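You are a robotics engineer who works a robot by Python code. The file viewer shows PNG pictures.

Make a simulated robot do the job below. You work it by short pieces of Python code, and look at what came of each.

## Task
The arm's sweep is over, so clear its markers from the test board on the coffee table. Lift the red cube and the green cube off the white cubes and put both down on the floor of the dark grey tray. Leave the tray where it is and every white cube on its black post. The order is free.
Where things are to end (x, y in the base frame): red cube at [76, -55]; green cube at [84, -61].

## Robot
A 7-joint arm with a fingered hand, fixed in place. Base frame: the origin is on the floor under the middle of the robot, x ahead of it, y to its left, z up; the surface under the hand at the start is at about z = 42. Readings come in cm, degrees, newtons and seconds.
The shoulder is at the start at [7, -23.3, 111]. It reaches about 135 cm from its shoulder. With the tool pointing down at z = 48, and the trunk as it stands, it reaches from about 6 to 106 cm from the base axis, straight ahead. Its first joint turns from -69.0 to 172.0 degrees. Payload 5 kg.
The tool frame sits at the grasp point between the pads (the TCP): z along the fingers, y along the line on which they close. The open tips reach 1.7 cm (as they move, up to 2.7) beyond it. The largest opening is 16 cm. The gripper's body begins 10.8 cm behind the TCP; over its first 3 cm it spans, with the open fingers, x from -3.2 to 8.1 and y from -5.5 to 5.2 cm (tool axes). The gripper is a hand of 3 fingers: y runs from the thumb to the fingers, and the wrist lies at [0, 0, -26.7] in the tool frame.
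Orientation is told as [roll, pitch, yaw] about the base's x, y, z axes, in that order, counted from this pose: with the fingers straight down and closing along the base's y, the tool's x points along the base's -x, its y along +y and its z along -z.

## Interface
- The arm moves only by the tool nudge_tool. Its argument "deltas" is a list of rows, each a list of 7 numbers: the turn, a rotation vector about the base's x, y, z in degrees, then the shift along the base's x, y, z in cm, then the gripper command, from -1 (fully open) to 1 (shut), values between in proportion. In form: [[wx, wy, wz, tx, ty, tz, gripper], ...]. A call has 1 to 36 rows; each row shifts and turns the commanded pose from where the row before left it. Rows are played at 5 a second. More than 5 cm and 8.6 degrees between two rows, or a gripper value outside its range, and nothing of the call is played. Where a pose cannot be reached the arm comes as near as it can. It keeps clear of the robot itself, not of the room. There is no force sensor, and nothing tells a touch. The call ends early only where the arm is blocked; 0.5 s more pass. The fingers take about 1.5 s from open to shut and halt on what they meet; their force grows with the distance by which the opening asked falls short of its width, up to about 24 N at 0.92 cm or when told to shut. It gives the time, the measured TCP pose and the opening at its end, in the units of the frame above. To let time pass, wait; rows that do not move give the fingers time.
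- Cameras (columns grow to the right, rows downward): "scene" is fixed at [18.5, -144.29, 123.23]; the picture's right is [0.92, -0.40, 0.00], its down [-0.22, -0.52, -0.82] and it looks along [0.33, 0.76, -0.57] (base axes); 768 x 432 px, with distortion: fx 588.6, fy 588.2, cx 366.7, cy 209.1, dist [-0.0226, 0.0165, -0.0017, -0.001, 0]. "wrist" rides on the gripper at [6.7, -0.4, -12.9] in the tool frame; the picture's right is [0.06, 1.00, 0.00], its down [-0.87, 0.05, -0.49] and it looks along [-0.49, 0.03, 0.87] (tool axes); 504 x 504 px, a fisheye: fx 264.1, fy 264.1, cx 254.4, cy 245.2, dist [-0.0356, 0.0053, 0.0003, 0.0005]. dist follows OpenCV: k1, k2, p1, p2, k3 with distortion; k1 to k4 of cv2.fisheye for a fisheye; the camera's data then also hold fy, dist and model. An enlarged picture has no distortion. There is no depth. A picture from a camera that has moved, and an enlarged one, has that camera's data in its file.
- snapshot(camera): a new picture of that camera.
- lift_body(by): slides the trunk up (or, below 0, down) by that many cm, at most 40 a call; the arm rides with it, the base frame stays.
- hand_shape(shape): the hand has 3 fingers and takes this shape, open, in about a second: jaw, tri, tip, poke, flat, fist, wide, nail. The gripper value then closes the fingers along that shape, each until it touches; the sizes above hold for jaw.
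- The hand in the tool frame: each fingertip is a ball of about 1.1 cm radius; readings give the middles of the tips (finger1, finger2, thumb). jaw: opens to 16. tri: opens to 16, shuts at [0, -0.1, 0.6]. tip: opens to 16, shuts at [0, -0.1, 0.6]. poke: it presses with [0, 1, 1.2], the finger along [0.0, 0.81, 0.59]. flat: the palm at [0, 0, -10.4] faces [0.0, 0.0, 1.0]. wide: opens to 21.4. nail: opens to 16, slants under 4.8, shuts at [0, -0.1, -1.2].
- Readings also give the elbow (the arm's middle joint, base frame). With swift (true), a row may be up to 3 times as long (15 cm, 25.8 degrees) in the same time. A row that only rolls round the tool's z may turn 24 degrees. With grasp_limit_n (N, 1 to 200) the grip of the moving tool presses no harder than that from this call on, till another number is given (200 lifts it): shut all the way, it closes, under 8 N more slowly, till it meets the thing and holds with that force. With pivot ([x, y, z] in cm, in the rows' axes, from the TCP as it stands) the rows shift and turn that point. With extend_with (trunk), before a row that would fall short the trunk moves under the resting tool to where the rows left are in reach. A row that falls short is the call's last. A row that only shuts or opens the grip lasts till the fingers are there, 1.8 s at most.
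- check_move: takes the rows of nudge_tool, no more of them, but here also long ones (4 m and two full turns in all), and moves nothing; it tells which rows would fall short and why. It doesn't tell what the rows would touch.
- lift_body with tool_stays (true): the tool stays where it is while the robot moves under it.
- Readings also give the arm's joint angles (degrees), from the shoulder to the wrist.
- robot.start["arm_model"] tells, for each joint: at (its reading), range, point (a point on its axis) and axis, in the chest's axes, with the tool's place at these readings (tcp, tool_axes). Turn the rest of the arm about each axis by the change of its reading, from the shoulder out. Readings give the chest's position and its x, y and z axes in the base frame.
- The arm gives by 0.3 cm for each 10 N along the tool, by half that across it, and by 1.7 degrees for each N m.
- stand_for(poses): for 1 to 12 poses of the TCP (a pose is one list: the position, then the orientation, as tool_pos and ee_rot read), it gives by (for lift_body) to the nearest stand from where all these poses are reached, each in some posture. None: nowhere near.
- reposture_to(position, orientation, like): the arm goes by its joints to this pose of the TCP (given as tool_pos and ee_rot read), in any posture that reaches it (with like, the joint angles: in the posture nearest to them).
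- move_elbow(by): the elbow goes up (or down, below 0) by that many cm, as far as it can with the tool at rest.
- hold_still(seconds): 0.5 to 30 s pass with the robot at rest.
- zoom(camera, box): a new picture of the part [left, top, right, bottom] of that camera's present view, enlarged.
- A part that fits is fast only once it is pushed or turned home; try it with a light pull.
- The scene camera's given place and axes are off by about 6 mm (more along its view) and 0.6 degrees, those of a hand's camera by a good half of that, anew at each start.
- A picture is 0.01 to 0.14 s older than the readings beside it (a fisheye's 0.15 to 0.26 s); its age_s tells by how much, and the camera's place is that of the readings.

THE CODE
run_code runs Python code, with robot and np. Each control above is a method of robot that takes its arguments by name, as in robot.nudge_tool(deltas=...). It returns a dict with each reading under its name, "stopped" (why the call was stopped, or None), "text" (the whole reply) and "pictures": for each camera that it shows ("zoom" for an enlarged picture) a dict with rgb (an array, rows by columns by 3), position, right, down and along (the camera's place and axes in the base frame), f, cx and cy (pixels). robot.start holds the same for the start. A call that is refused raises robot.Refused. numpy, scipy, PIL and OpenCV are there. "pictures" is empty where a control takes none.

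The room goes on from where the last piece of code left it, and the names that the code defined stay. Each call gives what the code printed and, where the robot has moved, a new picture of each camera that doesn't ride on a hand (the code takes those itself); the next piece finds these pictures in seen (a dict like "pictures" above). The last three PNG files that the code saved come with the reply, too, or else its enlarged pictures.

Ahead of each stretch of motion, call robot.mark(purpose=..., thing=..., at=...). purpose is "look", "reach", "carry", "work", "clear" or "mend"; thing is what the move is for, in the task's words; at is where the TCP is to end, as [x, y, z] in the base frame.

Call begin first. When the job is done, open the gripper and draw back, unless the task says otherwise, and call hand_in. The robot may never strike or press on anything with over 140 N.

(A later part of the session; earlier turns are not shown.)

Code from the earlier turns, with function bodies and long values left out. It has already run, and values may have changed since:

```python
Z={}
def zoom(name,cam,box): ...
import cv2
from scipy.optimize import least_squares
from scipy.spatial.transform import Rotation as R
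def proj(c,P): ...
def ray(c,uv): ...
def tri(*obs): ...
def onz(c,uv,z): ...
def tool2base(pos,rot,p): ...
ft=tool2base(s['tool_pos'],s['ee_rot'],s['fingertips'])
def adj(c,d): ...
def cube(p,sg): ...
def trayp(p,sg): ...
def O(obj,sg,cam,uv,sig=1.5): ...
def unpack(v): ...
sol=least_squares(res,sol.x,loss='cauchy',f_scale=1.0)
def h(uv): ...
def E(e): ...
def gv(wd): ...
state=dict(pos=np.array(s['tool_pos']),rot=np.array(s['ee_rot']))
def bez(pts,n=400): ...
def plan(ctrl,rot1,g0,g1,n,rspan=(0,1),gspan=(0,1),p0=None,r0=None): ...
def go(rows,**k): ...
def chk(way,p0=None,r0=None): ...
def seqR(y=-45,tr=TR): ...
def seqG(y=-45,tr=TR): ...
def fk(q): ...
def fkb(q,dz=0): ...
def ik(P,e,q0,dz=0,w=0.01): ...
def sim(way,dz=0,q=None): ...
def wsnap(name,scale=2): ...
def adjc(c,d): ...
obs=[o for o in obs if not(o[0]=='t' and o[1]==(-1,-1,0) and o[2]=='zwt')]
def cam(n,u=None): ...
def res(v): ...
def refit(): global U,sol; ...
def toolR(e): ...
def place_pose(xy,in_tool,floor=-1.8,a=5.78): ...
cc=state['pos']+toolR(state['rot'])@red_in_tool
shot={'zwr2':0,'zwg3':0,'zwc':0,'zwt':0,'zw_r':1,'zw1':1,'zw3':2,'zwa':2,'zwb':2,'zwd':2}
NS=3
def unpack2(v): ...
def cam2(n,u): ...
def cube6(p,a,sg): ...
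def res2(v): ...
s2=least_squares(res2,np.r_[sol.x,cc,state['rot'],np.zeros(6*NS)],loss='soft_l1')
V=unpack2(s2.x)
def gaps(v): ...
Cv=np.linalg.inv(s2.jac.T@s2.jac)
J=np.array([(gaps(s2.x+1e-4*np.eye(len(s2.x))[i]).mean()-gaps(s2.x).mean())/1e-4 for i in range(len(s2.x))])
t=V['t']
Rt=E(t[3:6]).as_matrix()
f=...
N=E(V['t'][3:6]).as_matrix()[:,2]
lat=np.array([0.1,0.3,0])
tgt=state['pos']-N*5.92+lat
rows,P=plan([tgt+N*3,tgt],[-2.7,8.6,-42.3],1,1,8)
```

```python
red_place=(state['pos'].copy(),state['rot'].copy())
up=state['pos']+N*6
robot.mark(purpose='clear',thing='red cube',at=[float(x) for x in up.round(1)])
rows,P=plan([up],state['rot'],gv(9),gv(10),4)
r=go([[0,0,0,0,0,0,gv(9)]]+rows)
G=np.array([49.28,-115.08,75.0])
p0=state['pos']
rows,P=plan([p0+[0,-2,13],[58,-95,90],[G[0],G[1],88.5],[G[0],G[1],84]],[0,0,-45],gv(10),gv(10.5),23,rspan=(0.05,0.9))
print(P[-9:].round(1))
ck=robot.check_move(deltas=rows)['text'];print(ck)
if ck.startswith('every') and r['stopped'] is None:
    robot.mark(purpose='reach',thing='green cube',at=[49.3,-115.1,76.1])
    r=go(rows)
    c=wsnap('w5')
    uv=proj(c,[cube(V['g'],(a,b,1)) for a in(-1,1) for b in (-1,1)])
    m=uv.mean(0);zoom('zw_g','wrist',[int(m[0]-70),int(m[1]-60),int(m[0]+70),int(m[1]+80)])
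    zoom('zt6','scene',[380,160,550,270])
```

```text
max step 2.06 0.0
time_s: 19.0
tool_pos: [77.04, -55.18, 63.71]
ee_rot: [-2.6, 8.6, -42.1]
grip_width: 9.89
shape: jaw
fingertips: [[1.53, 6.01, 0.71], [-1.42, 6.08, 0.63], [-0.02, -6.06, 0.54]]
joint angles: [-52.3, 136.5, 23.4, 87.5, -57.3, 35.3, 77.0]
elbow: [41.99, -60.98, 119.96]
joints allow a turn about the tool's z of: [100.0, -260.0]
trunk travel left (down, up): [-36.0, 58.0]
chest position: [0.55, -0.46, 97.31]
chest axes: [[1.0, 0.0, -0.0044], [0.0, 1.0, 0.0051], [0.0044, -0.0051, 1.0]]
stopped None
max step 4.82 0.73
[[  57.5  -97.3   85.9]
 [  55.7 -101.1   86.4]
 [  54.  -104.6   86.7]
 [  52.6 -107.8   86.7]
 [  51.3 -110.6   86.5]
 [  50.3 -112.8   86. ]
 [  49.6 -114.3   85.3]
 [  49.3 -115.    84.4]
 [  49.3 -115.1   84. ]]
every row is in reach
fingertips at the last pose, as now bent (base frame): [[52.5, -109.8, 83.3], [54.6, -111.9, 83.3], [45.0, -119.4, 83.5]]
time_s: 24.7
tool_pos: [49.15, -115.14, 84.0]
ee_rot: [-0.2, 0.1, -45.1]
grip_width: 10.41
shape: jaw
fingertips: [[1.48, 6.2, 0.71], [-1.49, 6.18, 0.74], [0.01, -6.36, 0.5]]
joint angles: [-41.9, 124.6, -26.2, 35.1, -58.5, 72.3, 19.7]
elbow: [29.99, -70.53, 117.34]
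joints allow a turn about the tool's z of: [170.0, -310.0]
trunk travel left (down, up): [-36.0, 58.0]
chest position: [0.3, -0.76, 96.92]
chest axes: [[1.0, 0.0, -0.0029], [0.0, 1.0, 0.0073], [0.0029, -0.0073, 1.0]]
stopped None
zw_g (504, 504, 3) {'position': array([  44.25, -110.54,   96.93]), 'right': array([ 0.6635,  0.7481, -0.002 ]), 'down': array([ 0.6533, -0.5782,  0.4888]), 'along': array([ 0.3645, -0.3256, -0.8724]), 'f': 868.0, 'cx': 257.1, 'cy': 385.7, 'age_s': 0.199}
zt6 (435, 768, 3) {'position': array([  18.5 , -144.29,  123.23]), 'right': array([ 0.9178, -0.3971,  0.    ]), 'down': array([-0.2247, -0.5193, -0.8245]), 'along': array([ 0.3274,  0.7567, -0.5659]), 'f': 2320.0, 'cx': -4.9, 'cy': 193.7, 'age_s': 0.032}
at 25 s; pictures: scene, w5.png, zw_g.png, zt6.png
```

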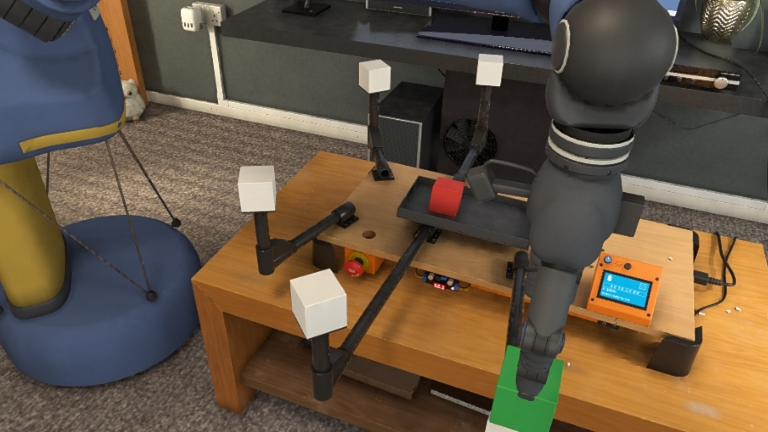

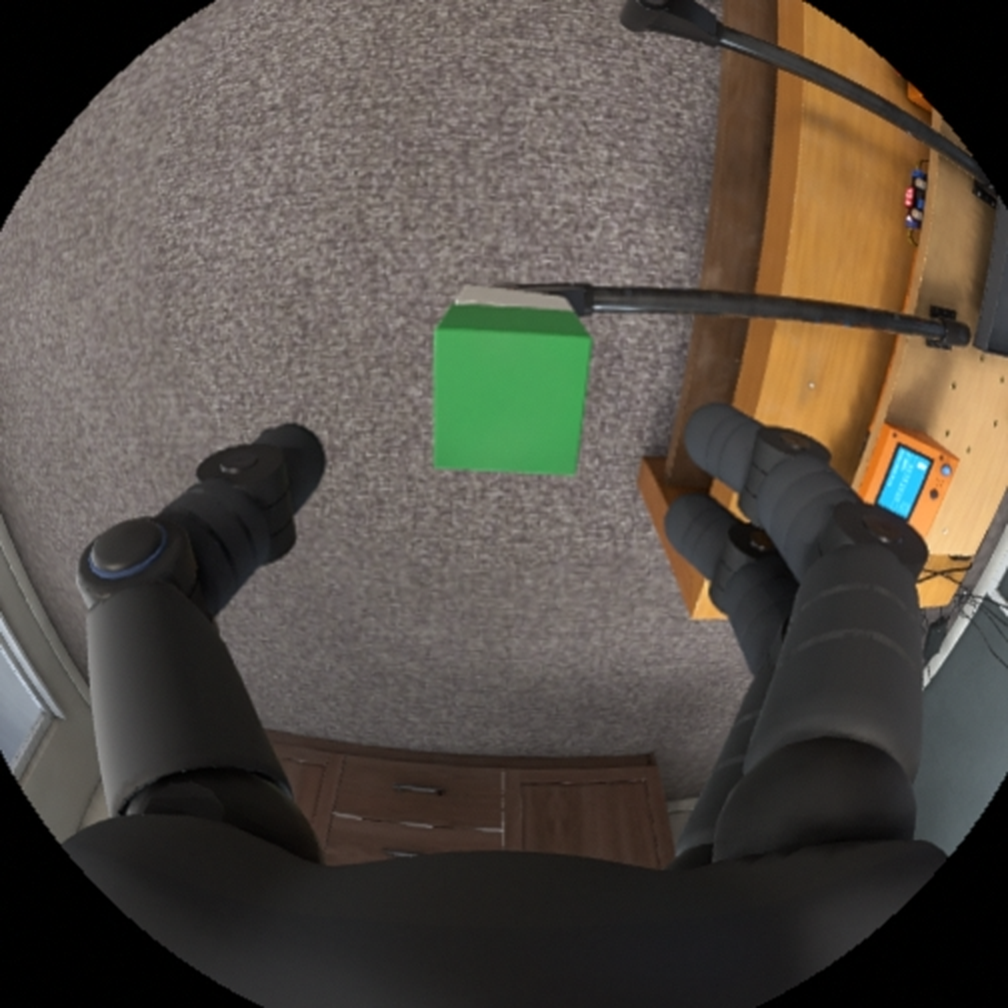

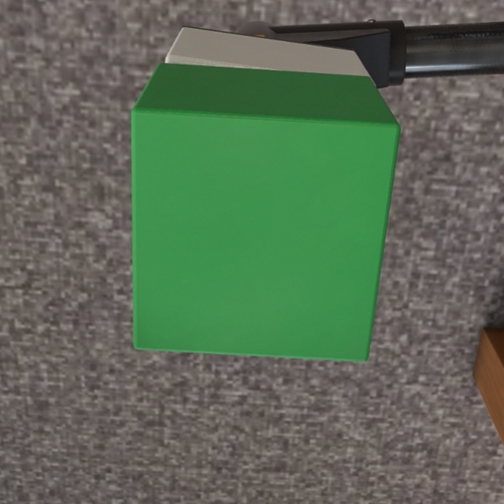

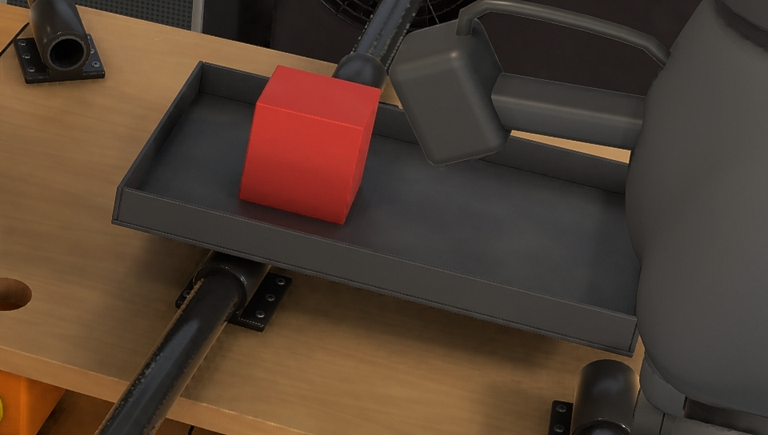

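```python
zt6=cam2('zt6',V)
pts=[((-1,1,0),(200,61)),((-1,-1,0),(117,187)),((-1,-1,-1),(112,221)),((1,-1,0),(637,318)),((1,-1,-1),(632,355))]
zoom('zw_t','wrist',[440,70,504,200])
zoom('zt7','scene',[390,165,470,245])
zoom('zt8','scene',[460,190,540,280])
def ft_(p): 
    t=np.r_[p,V['t'][6:]];return np.concatenate([proj(zt6,trayp(t,sg))[0]-uv for sg,uv in pts])
o=least_squares(ft_,V['t'][:6]);print(o.x.round(2),o.fun.round(1))
for sg in [(-1,1,-1),(1,1,-1),(1,-1,-1),(-1,-1,-1)]: print(sg,trayp(V['t'],sg).round(2),trayp(np.r_[o.x,V['t'][6:]],sg).round(2))
c=cam('zw_g',V)
gp=[((-1,-1,1),(132,108)),((-1,1,1),(400,125)),((1,1,1),(368,361)),((1,-1,1),(134,349)),((-1,-1,-1),(159,64)),((-1,1,-1),(370,76))]
o2=least_squares(lambda p:np.concatenate([proj(c,cube(np.r_[p,5.82],sg))[0]-uv for sg,uv in gp]),V['g'][:4]);print(o2.x,o2.fun.round(1))
```

```text
zw_t (504, 504, 3) {'position': array([  44.25, -110.54,   96.93]), 'right': array([ 0.6635,  0.7481, -0.002 ]), 'down': array([ 0.6533, -0.5782,  0.4888]), 'along': array([ 0.3645, -0.3256, -0.8724]), 'f': 261.2, 'cx': -56.2, 'cy': 559.8, 'age_s': 0.199}
zt7 (435, 768, 3) {'position': array([  18.5 , -144.29,  123.23]), 'right': array([ 0.9178, -0.3971,  0.    ]), 'down': array([-0.2247, -0.5193, -0.8245]), 'along': array([ 0.3274,  0.7567, -0.5659]), 'f': 3196.8, 'cx': 39.7, 'cy': 239.7, 'age_s': 0.032}
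zt8 (435, 768, 3) {'position': array([  18.5 , -144.29,  123.23]), 'right': array([ 0.9178, -0.3971,  0.    ]), 'down': array([-0.2247, -0.5193, -0.8245]), 'along': array([ 0.3274,  0.7567, -0.5659]), 'f': 2833.0, 'cx': -259.5, 'cy': 92.0, 'age_s': 0.032}
[ 80.15 -57.8   54.61  -8.97   3.81 -41.95] [ 0.2  0.1  0.1  0.2 -0.4  0.   2.5  1.1 -2.4 -1.3]
(-1, 1, -1) [ 76.3  -42.02  54.  ] [ 76.02 -42.    52.07]
(1, 1, -1) [ 95.96 -59.92  50.09] [ 95.96 -59.92  50.29]
(1, -1, -1) [ 83.41 -73.91  51.05] [ 83.67 -73.88  53.22]
(-1, -1, -1) [ 63.75 -56.02  54.96] [ 63.74 -55.96  55.  ]
[  49.39046942 -114.91737858   75.0857283   -44.99593086] [ 0.   0.7  0.3 -0.  -0.4  0.1  0.7 -0.1 -0.5 -1.  -0.2  0.2]
at 25 s; pictures: zw_t.png, zt7.png, zt8.png
```

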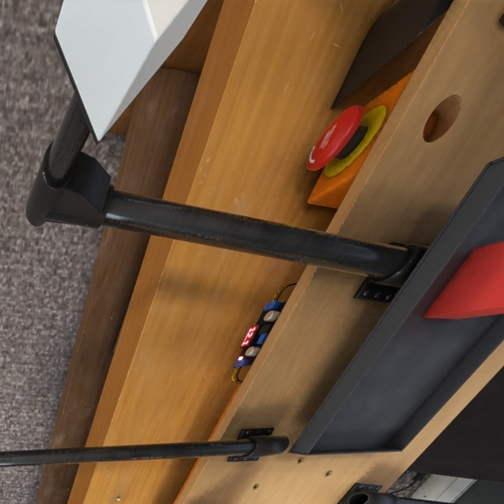

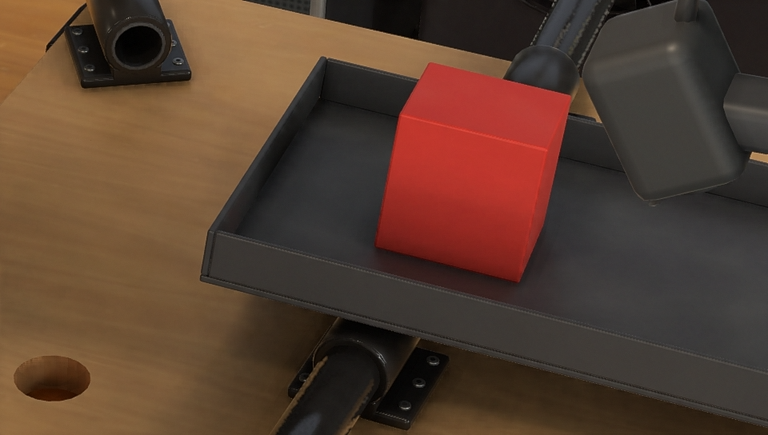

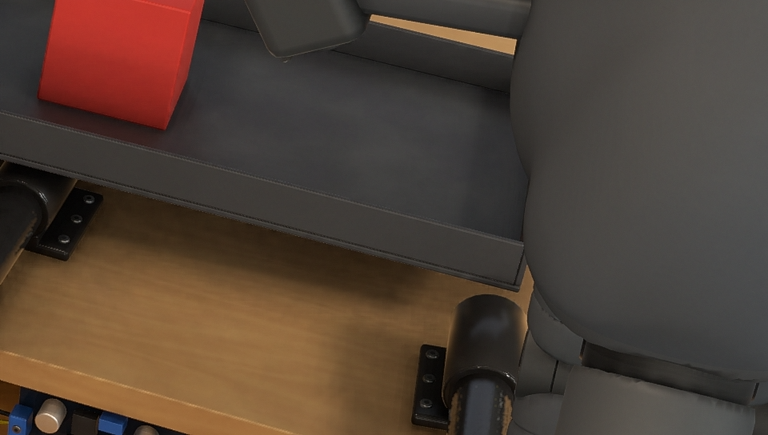

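```python
T2=np.r_[o.x,V['t'][6:]]
G=o2.x[:3]
robot.mark(purpose='reach',thing='green cube',at=[49.4,-114.9,76.1])
rows,P=plan([[G[0],G[1],82],[G[0],G[1],76.15]],[0,0,-45],gv(10.5),gv(8.5),6,gspan=(0.2,1))
rows+=[[0,0,0,0,0,0,1.0]]
r=go(rows,grasp_limit_n=12)
c=wsnap('w6')
zoom('zg2','scene',[460,320,600,432])
c7=cam2('zt7',V)
rp=[((-1,1,1),(430,62)),((1,1,1),(572,96)),((1,-1,1),(547,150)),((-1,-1,1),(399,115)),((-1,-1,-1),(375,246)),((1,-1,-1),(520,283))]
def rr_(p):
    Rt=E(T2[3:6]).as_matrix();Rc=Rt@R.from_euler('z',p[2],degrees=True).as_matrix();c0=T2[:3]+Rt@np.array([p[0],p[1],-1.7+2.9])
    return np.concatenate([proj(c7,c0+Rc@(np.array(sg)*2.88))[0]-uv for sg,uv in rp])
o3=least_squares(rr_,[-5,0,0]);print(o3.x,o3.fun.round(1),T2[:3]+E(T2[3:6]).as_matrix()@np.array([o3.x[0],o3.x[1],1.2]))
```

```text
max step 1.89 0.06
time_s: 28.1
tool_pos: [49.54, -114.88, 76.14]
ee_rot: [0.1, 0.0, -45.2]
grip_width: 5.24
shape: jaw
fingertips: [[1.51, 3.78, 0.7], [-1.44, 3.7, 0.59], [0.02, -3.79, 0.61]]
joint angles: [-41.6, 120.6, -19.0, 39.9, -57.3, 62.2, 22.5]
elbow: [27.92, -72.21, 115.16]
joints allow a turn about the tool's z of: [170.0, -310.0]
trunk travel left (down, up): [-36.0, 58.0]
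chest position: [0.31, -0.78, 96.92]
chest axes: [[1.0, 0.0, -0.0029], [0.0, 1.0, 0.0075], [0.0029, -0.0075, 1.0]]
stopped None
zg2 (435, 768, 3) {'position': array([  18.5 , -144.29,  123.23]), 'right': array([ 0.9178, -0.3971,  0.    ]), 'down': array([-0.2247, -0.5193, -0.8245]), 'along': array([ 0.3274,  0.7567, -0.5659]), 'f': 2250.6, 'cx': -244.8, 'cy': -425.5, 'age_s': 0.032}
[-5.02102793 -1.03517529 -0.05570889] [-0.1 -0.7  0.5 -0.9  0.8 -0.4  0.7 -1.1 -0.8  1.7 -1.1  1. ] [ 75.93451887 -55.12867773  56.28447727]
at 28 s; pictures: scene, w6.png, zg2.png
```

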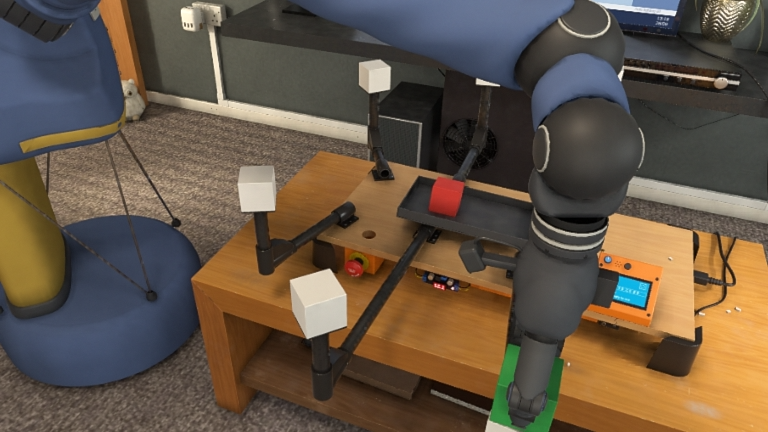

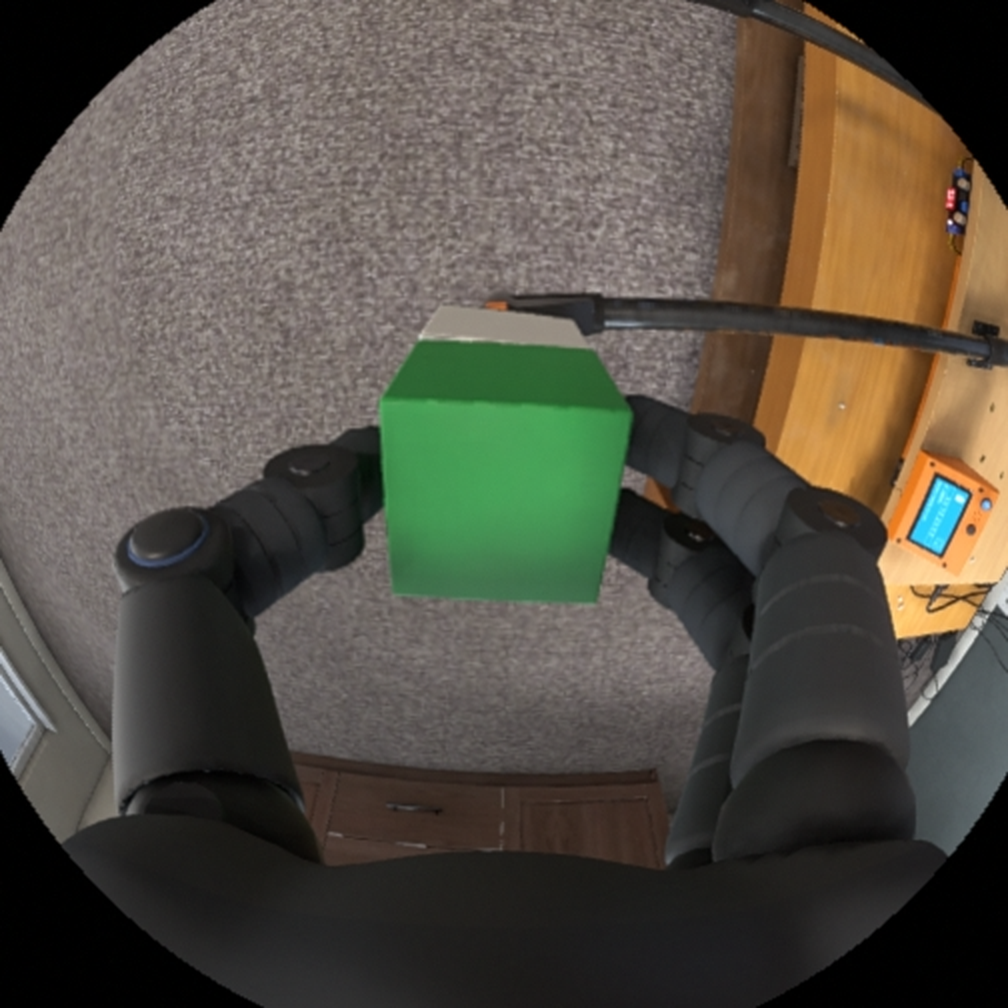

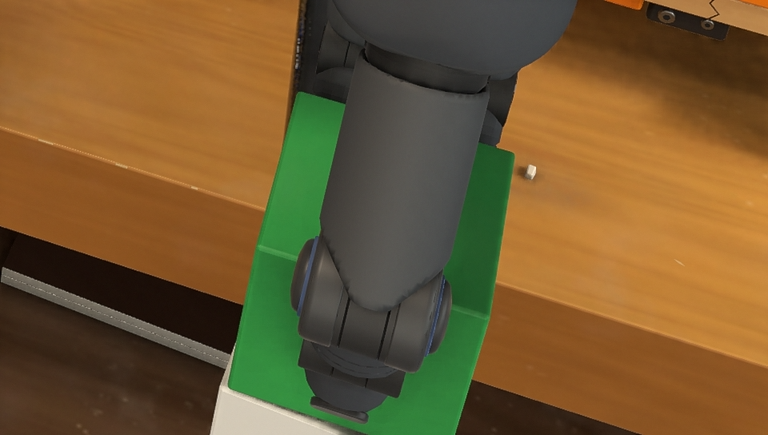

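```python
d=np.array([8.0,-6.1,0]);d[2]=-(N[:2]@d[:2])/N[2]
Pg=red_place[0]+d;Eg=[-2.7,8.6,-42.3];print(Pg)
hov=Pg+N*3.5
robot.mark(purpose='carry',thing='green cube',at=[float(x) for x in Pg.round(1)])
p0=state['pos']
rows,P=plan([p0+[0,0,8],p0+[0,0,9],[68,-88,84],hov+N*17+[-2,-2,0],hov+N*9,hov],Eg,1,1,27,rspan=(0.1,0.85))
print(P[:7].round(1),P[-9:].round(1))
fin=[[0,0,0]+[float(x) for x in -N*3.5]+[1]]
ck=robot.check_move(deltas=rows+fin)['text'];print(ck)
if ck.startswith('every'):
    r=go(rows)
    c=wsnap('w7')
    zoom('zt9','scene',[380,160,550,270])
```

```text
[ 84.28       -61.07        56.17927147]
max step 4.33 0.71
[[  49.5 -114.9   76.1]
 [  49.5 -114.9   76.5]
 [  49.5 -114.9   77.4]
 [  49.6 -114.8   78.8]
 [  50.1 -114.1   80.6]
 [  51.2 -112.5   81.9]
 [  52.8 -110.2   82.5]] [[ 81.2 -68.9  72.7]
 [ 82.7 -66.4  70.7]
 [ 83.9 -64.4  68.6]
 [ 84.7 -62.9  66.4]
 [ 85.  -62.   64.2]
 [ 85.  -61.6  62.3]
 [ 84.9 -61.4  60.8]
 [ 84.8 -61.3  59.9]
 [ 84.8 -61.3  59.6]]
every row is in reach
fingertips at the last pose, as now bent (base frame): [[85.6, -57.3, 55.5], [87.8, -59.3, 55.2], [81.7, -63.9, 55.8]]
time_s: 34.7
tool_pos: [84.83, -61.21, 59.53]
ee_rot: [-2.8, 8.6, -42.1]
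grip_width: 5.27
shape: jaw
fingertips: [[1.51, 3.78, 0.7], [-1.44, 3.7, 0.59], [0.02, -3.79, 0.61]]
joint angles: [-63.5, 141.4, 24.2, 67.8, -57.1, 42.8, 67.7]
elbow: [48.52, -57.14, 114.08]
joints allow a turn about the tool's z of: [110.0, -250.0]
trunk travel left (down, up): [-36.0, 58.0]
chest position: [0.53, -0.52, 97.0]
chest axes: [[1.0, 0.0, -0.005], [0.0, 1.0, 0.0051], [0.005, -0.0051, 1.0]]
stopped None
zt9 (435, 768, 3) {'position': array([  18.5 , -144.29,  123.23]), 'right': array([ 0.9178, -0.3971,  0.    ]), 'down': array([-0.2247, -0.5193, -0.8245]), 'along': array([ 0.3274,  0.7567, -0.5659]), 'f': 2320.0, 'cx': -4.9, 'cy': 193.7, 'age_s': 0.032}
at 35 s; pictures: scene, w7.png, zt9.png
```

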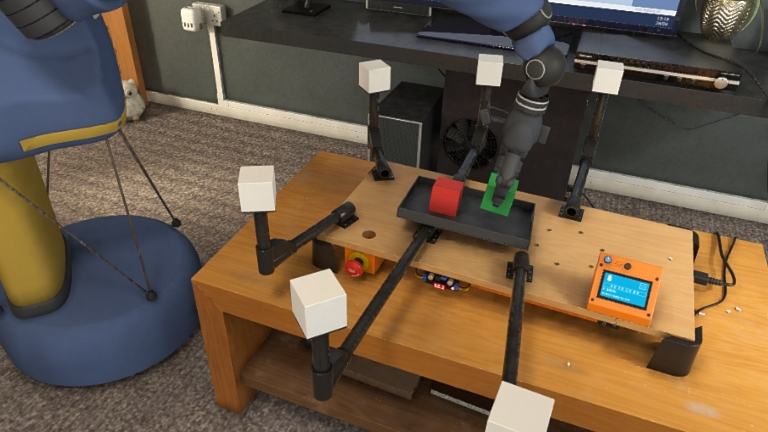

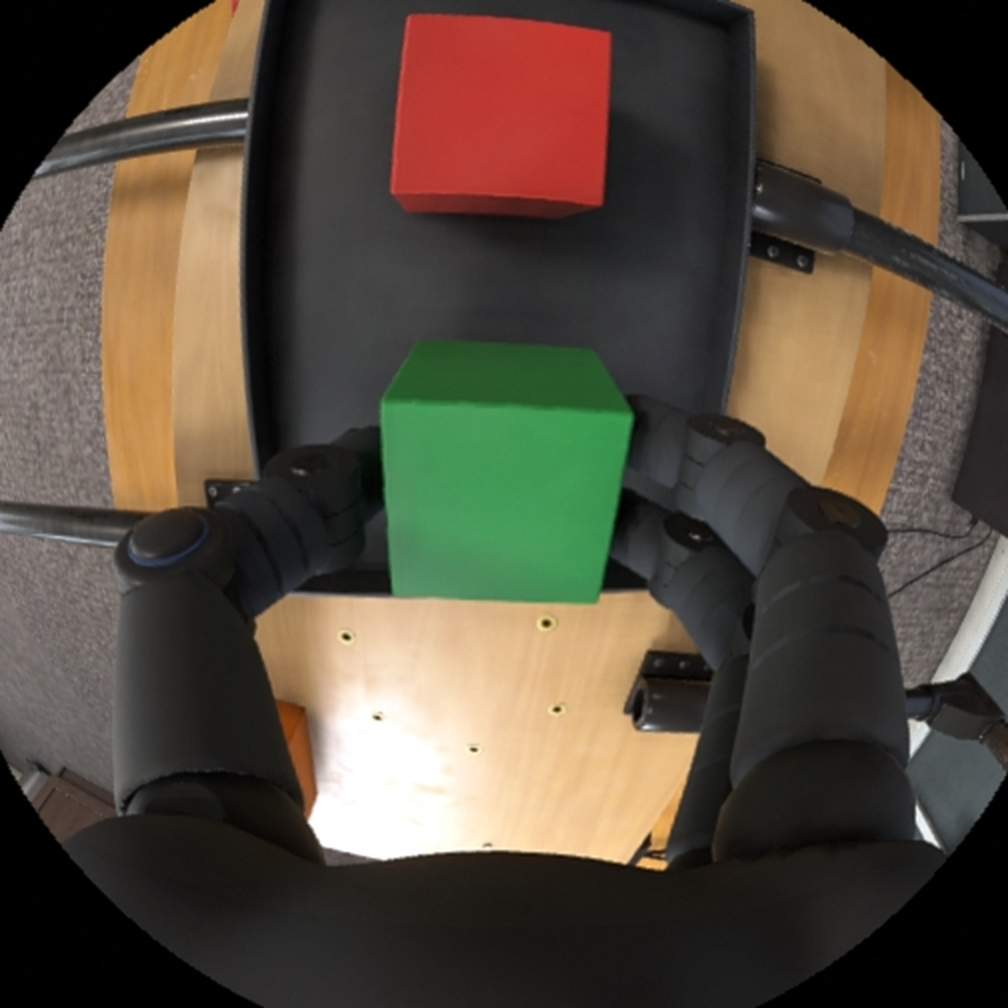

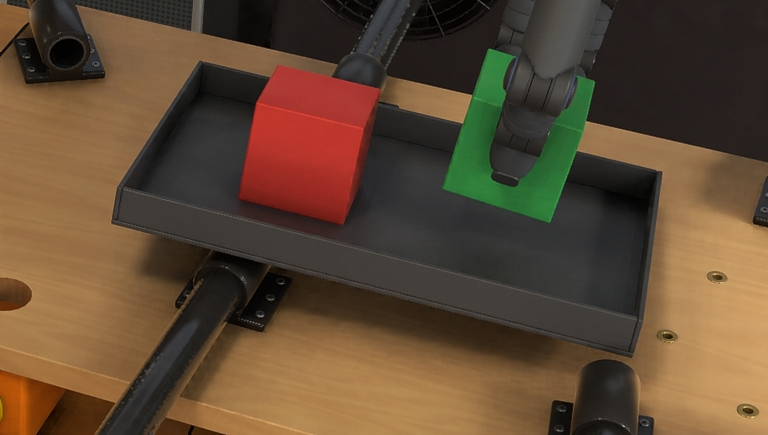

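```python
tgt=Pg-N*0.03
rows,P=plan([tgt],state['rot'],1,1,9)
r=go(rows)
c=wsnap('w8')
zoom('zt10','scene',[380,160,550,270])
zoom('zt11','scene',[465,185,545,270])
```

```text
max step 0.57 0.0
time_s: 36.9
tool_pos: [84.39, -61.06, 56.19]
ee_rot: [-2.8, 8.6, -42.1]
grip_width: 5.27
shape: jaw
fingertips: [[1.51, 3.78, 0.7], [-1.44, 3.7, 0.59], [0.02, -3.79, 0.61]]
joint angles: [-65.8, 140.7, 25.0, 68.3, -55.2, 40.9, 68.9]
elbow: [48.93, -57.51, 112.26]
joints allow a turn about the tool's z of: [100.0, -250.0]
trunk travel left (down, up): [-36.0, 58.0]
chest position: [0.52, -0.52, 97.0]
chest axes: [[1.0, 0.0, -0.005], [0.0, 1.0, 0.0052], [0.005, -0.0052, 1.0]]
stopped None
zt10 (435, 768, 3) {'position': array([  18.5 , -144.29,  123.23]), 'right': array([ 0.9178, -0.3971,  0.    ]), 'down': array([-0.2247, -0.5193, -0.8245]), 'along': array([ 0.3274,  0.7567, -0.5659]), 'f': 2320.0, 'cx': -4.9, 'cy': 193.7, 'age_s': 0.021}
zt11 (435, 768, 3) {'position': array([  18.5 , -144.29,  123.23]), 'right': array([ 0.9178, -0.3971,  0.    ]), 'down': array([-0.2247, -0.5193, -0.8245]), 'along': array([ 0.3274,  0.7567, -0.5659]), 'f': 3002.4, 'cx': -323.4, 'cy': 122.7, 'age_s': 0.021}
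at 37 s; pictures: scene, w8.png, zt10.png, zt11.png
```

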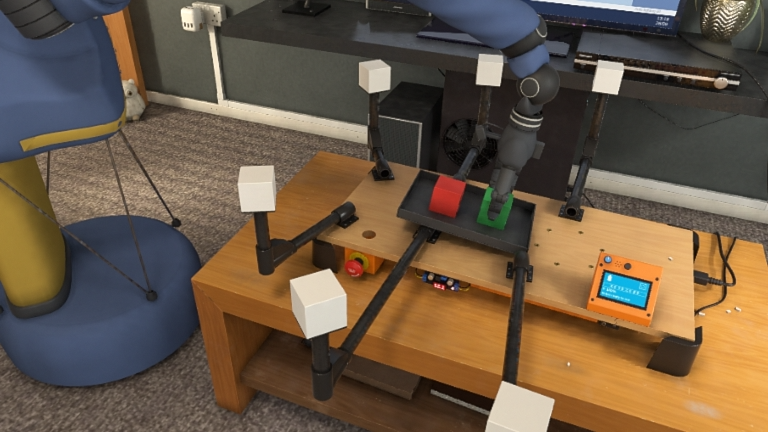

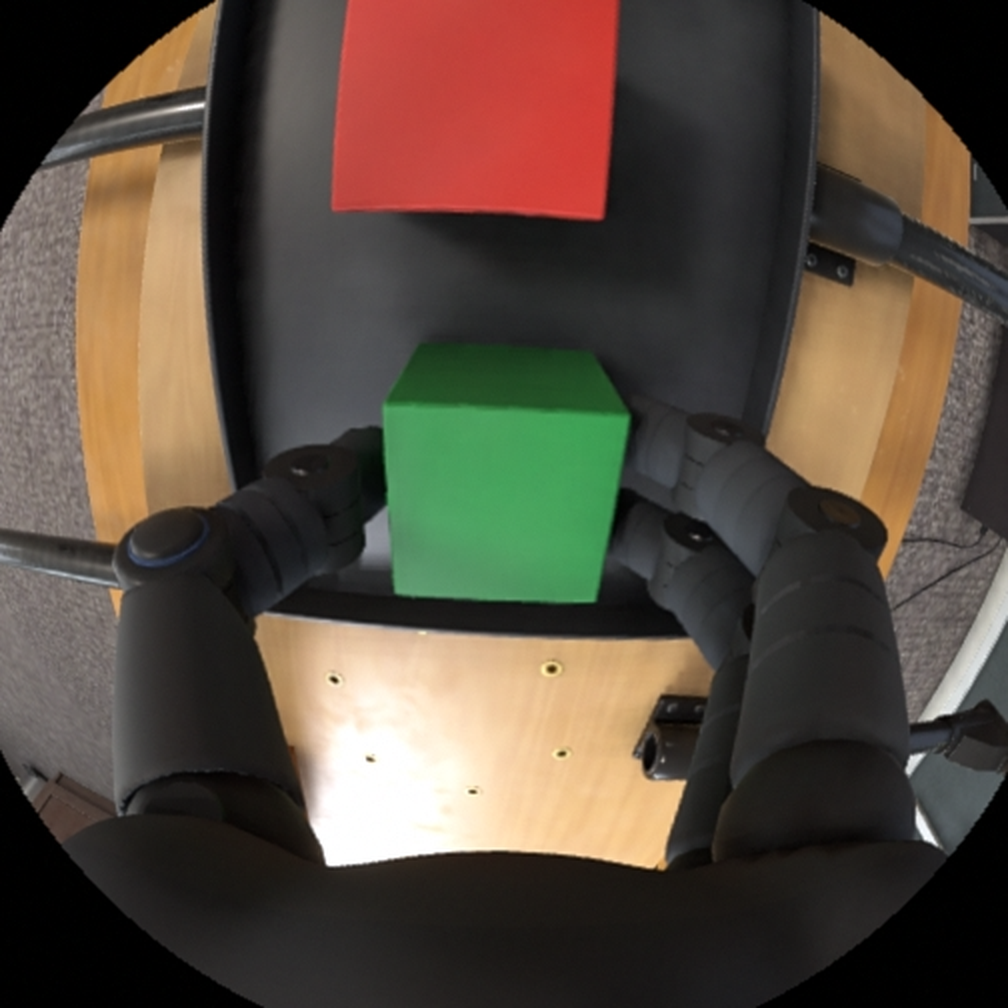

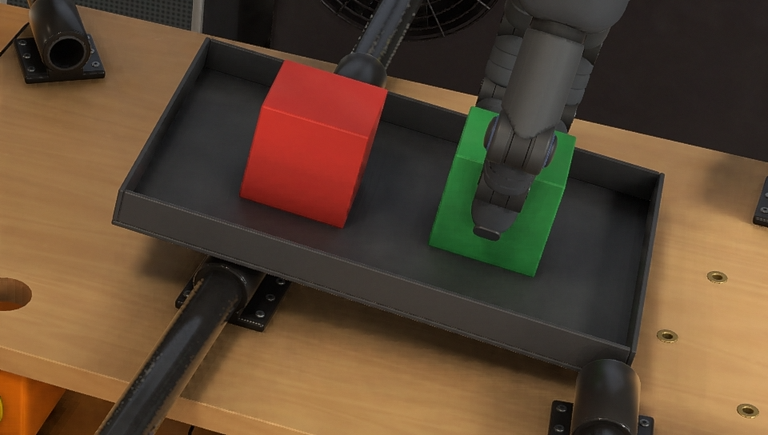

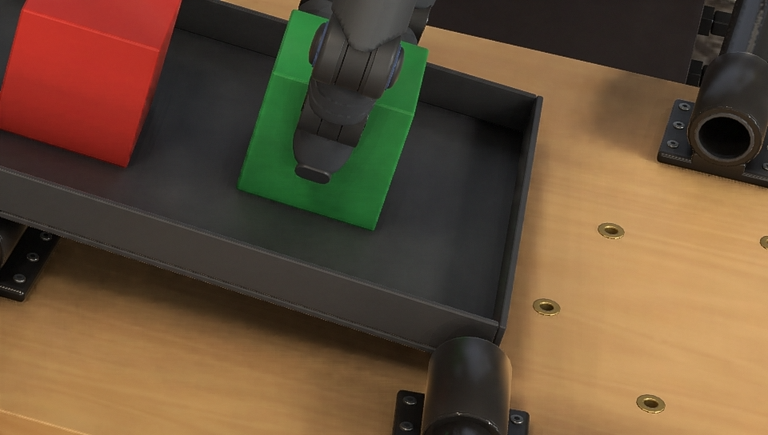

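```python
p0=state['pos'];end=p0+np.array([0,0,19])
robot.mark(purpose='clear',thing='green cube',at=[float(x) for x in end.round(1)])
rows,P=plan([p0+N*8,end],state['rot'],gv(9),-1,9,gspan=(0.25,1))
r=go([[0,0,0,0,0,0,gv(9)]]+rows)
c=wsnap('w9')
zoom('zt12','scene',[380,160,550,270])
```

```text
max step 3.16 0.0
time_s: 40.4
tool_pos: [84.11, -61.12, 75.27]
ee_rot: [-2.8, 8.6, -42.1]
grip_width: 15.88
shape: jaw
fingertips: [[1.5, 9.12, 0.61], [-1.55, 8.98, 0.6], [-0.01, -9.06, 0.46]]
joint angles: [-51.6, 144.6, 18.9, 68.4, -64.9, 50.8, 62.5]
elbow: [45.72, -54.91, 122.98]
joints allow a turn about the tool's z of: [120.0, -240.0]
trunk travel left (down, up): [-36.0, 58.0]
chest position: [0.51, -0.51, 97.0]
chest axes: [[1.0, 0.0, -0.0048], [0.0, 1.0, 0.0051], [0.0048, -0.0051, 1.0]]
stopped None
zt12 (435, 768, 3) {'position': array([  18.5 , -144.29,  123.23]), 'right': array([ 0.9178, -0.3971,  0.    ]), 'down': array([-0.2247, -0.5193, -0.8245]), 'along': array([ 0.3274,  0.7567, -0.5659]), 'f': 2320.0, 'cx': -4.9, 'cy': 193.7, 'age_s': 0.038}
at 40 s; pictures: scene, w9.png, zt12.png
```

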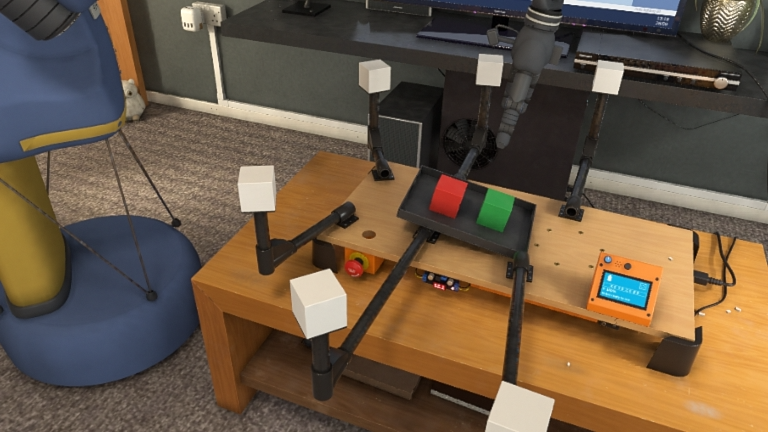

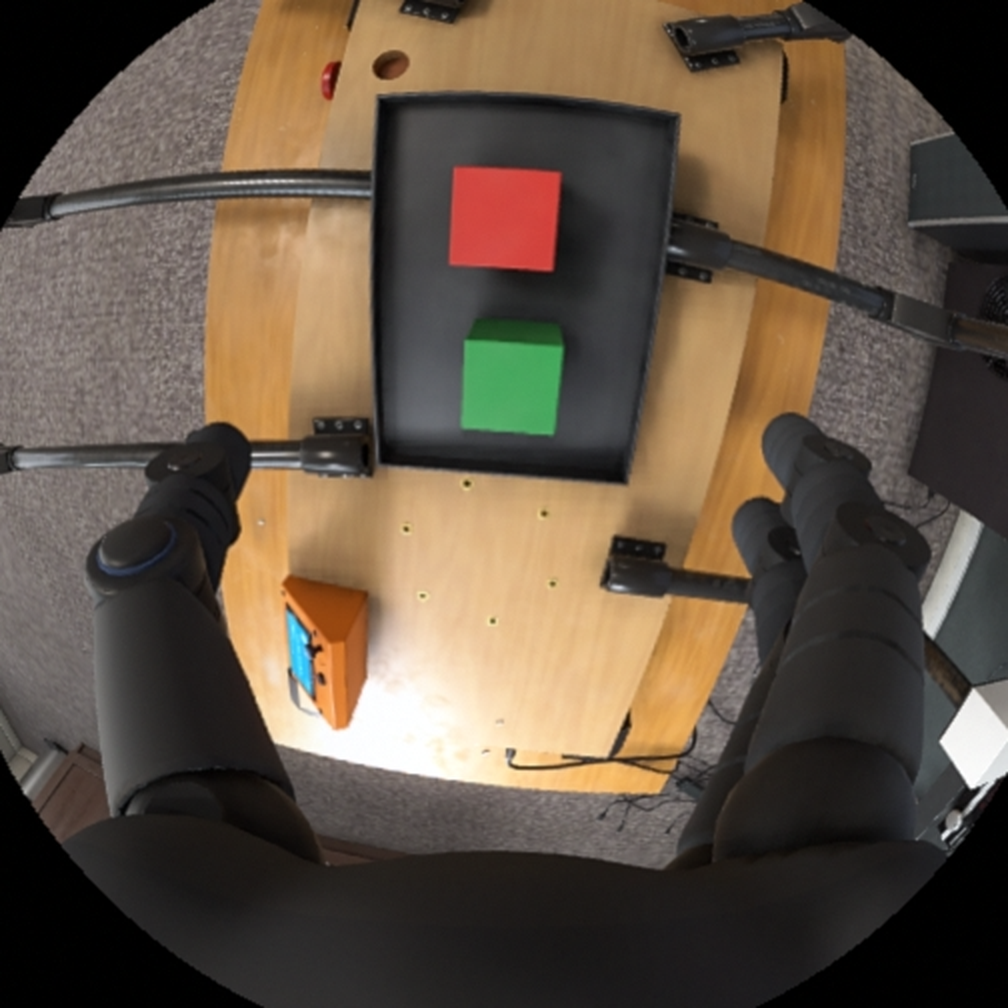

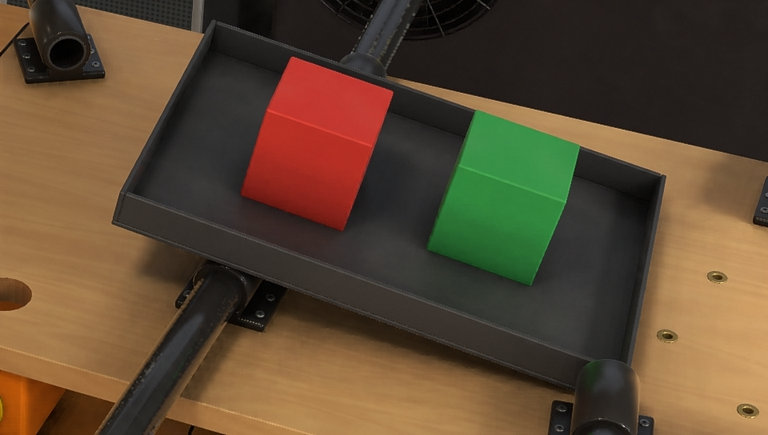

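```python
cs=cam2('zt12',V);cw=cam('w9',V)
def fit6(pts,x0,a=5.82):
    o=least_squares(lambda p:np.concatenate([proj(c,cube6(p,a,sg))[0]-np.array(uv) for c,sg,uv in pts]),x0);return o.x.round(2),np.abs(o.fun).max().round(1)
print('red',fit6([(cs,(-1,1,1),(292,57)),(cs,(1,1,1),(393,91)),(cs,(1,-1,1),(373,146)),(cs,(-1,-1,1),(267,110)),(cs,(-1,-1,-1),(242,194)),(cs,(1,-1,-1),(344,230)),(cw,(-1,-1,1),h((453,167))),(cw,(-1,1,1),h((561,171))),(cw,(1,1,1),h((554,271))),(cw,(1,-1,1),h((449,265)))],[76,-55,56,0,10,-42]))
print('green',fit6([(cs,(-1,1,1),(476,110)),(cs,(1,1,1),(580,146)),(cs,(1,-1,1),(566,203)),(cs,(-1,-1,1),(457,165)),(cs,(-1,-1,-1),(427,248)),(cs,(1,-1,-1),(532,286)),(cw,(-1,-1,1),h((465,339))),(cw,(-1,1,1),h((565,345))),(cw,(1,1,1),h((555,435))),(cw,(1,-1,1),h((462,428)))],[84,-61,55,0,10,-42]))
tp=[(cs,(-1,1,0),(213,20)),(cs,(1,1,0),(665,177)),(cs,(-1,-1,0),(120,192)),(cs,(-1,-1,-1),(112,222)),(cw,(-1,-1,0),h((377,95))),(cw,(-1,1,0),h((680,114))),(cw,(1,1,0),h((627,484))),(cw,(1,-1,0),h((378,465)))]
o=least_squares(lambda p:np.concatenate([proj(c,trayp(np.r_[p,V['t'][6:]],sg))[0]-np.array(uv) for c,sg,uv in tp]),V['t'][:6]);print('tray',o.x.round(2),'was',V['t'][:6].round(2))
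robot.hold_still(seconds=1.5)
z=zoom('zt13','scene',[380,160,550,270])
a=cv2.GaussianBlur(z['rgb'],(5,5),0).astype(int);b=cv2.GaussianBlur(Z['zt12']['rgb'],(5,5),0).astype(int)
print('changed px',(np.abs(a-b).max(2)>25).sum())
```

```text
red (array([ 76.06, -55.64,  56.63,   0.33,  10.06, -41.89]), np.float64(1.5))
green (array([ 84.21, -61.58,  54.71,   0.11,   9.98, -42.45]), np.float64(2.0))
tray [ 80.04 -58.34  54.61   0.13  10.54 -42.33] was [ 80.14 -58.09  54.49  -2.96   8.37 -42.32]
zt13 (435, 768, 3) {'position': array([  18.5 , -144.29,  123.23]), 'right': array([ 0.9178, -0.3971,  0.    ]), 'down': array([-0.2247, -0.5193, -0.8245]), 'along': array([ 0.3274,  0.7567, -0.5659]), 'f': 2320.0, 'cx': -4.9, 'cy': 193.7, 'age_s': 0.03}
changed px 0
at 42 s; pictures: scene, zt13.png
```

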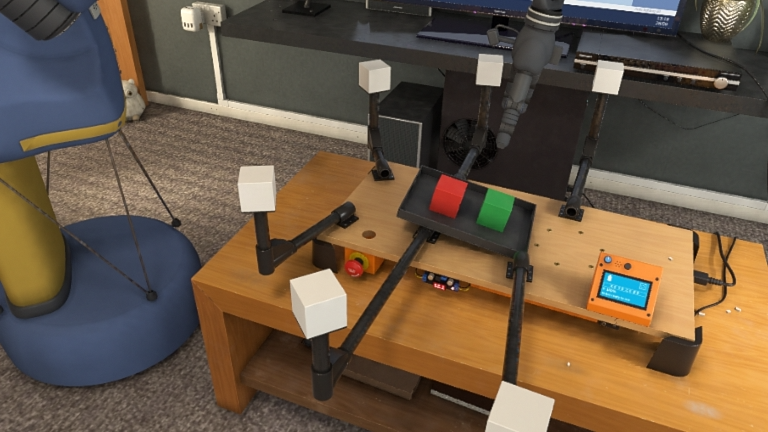

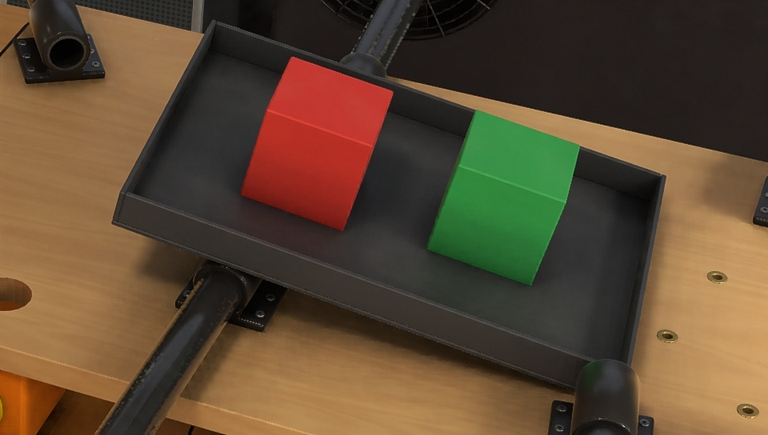

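Request:
hand_in()

```text
Handed in.
```

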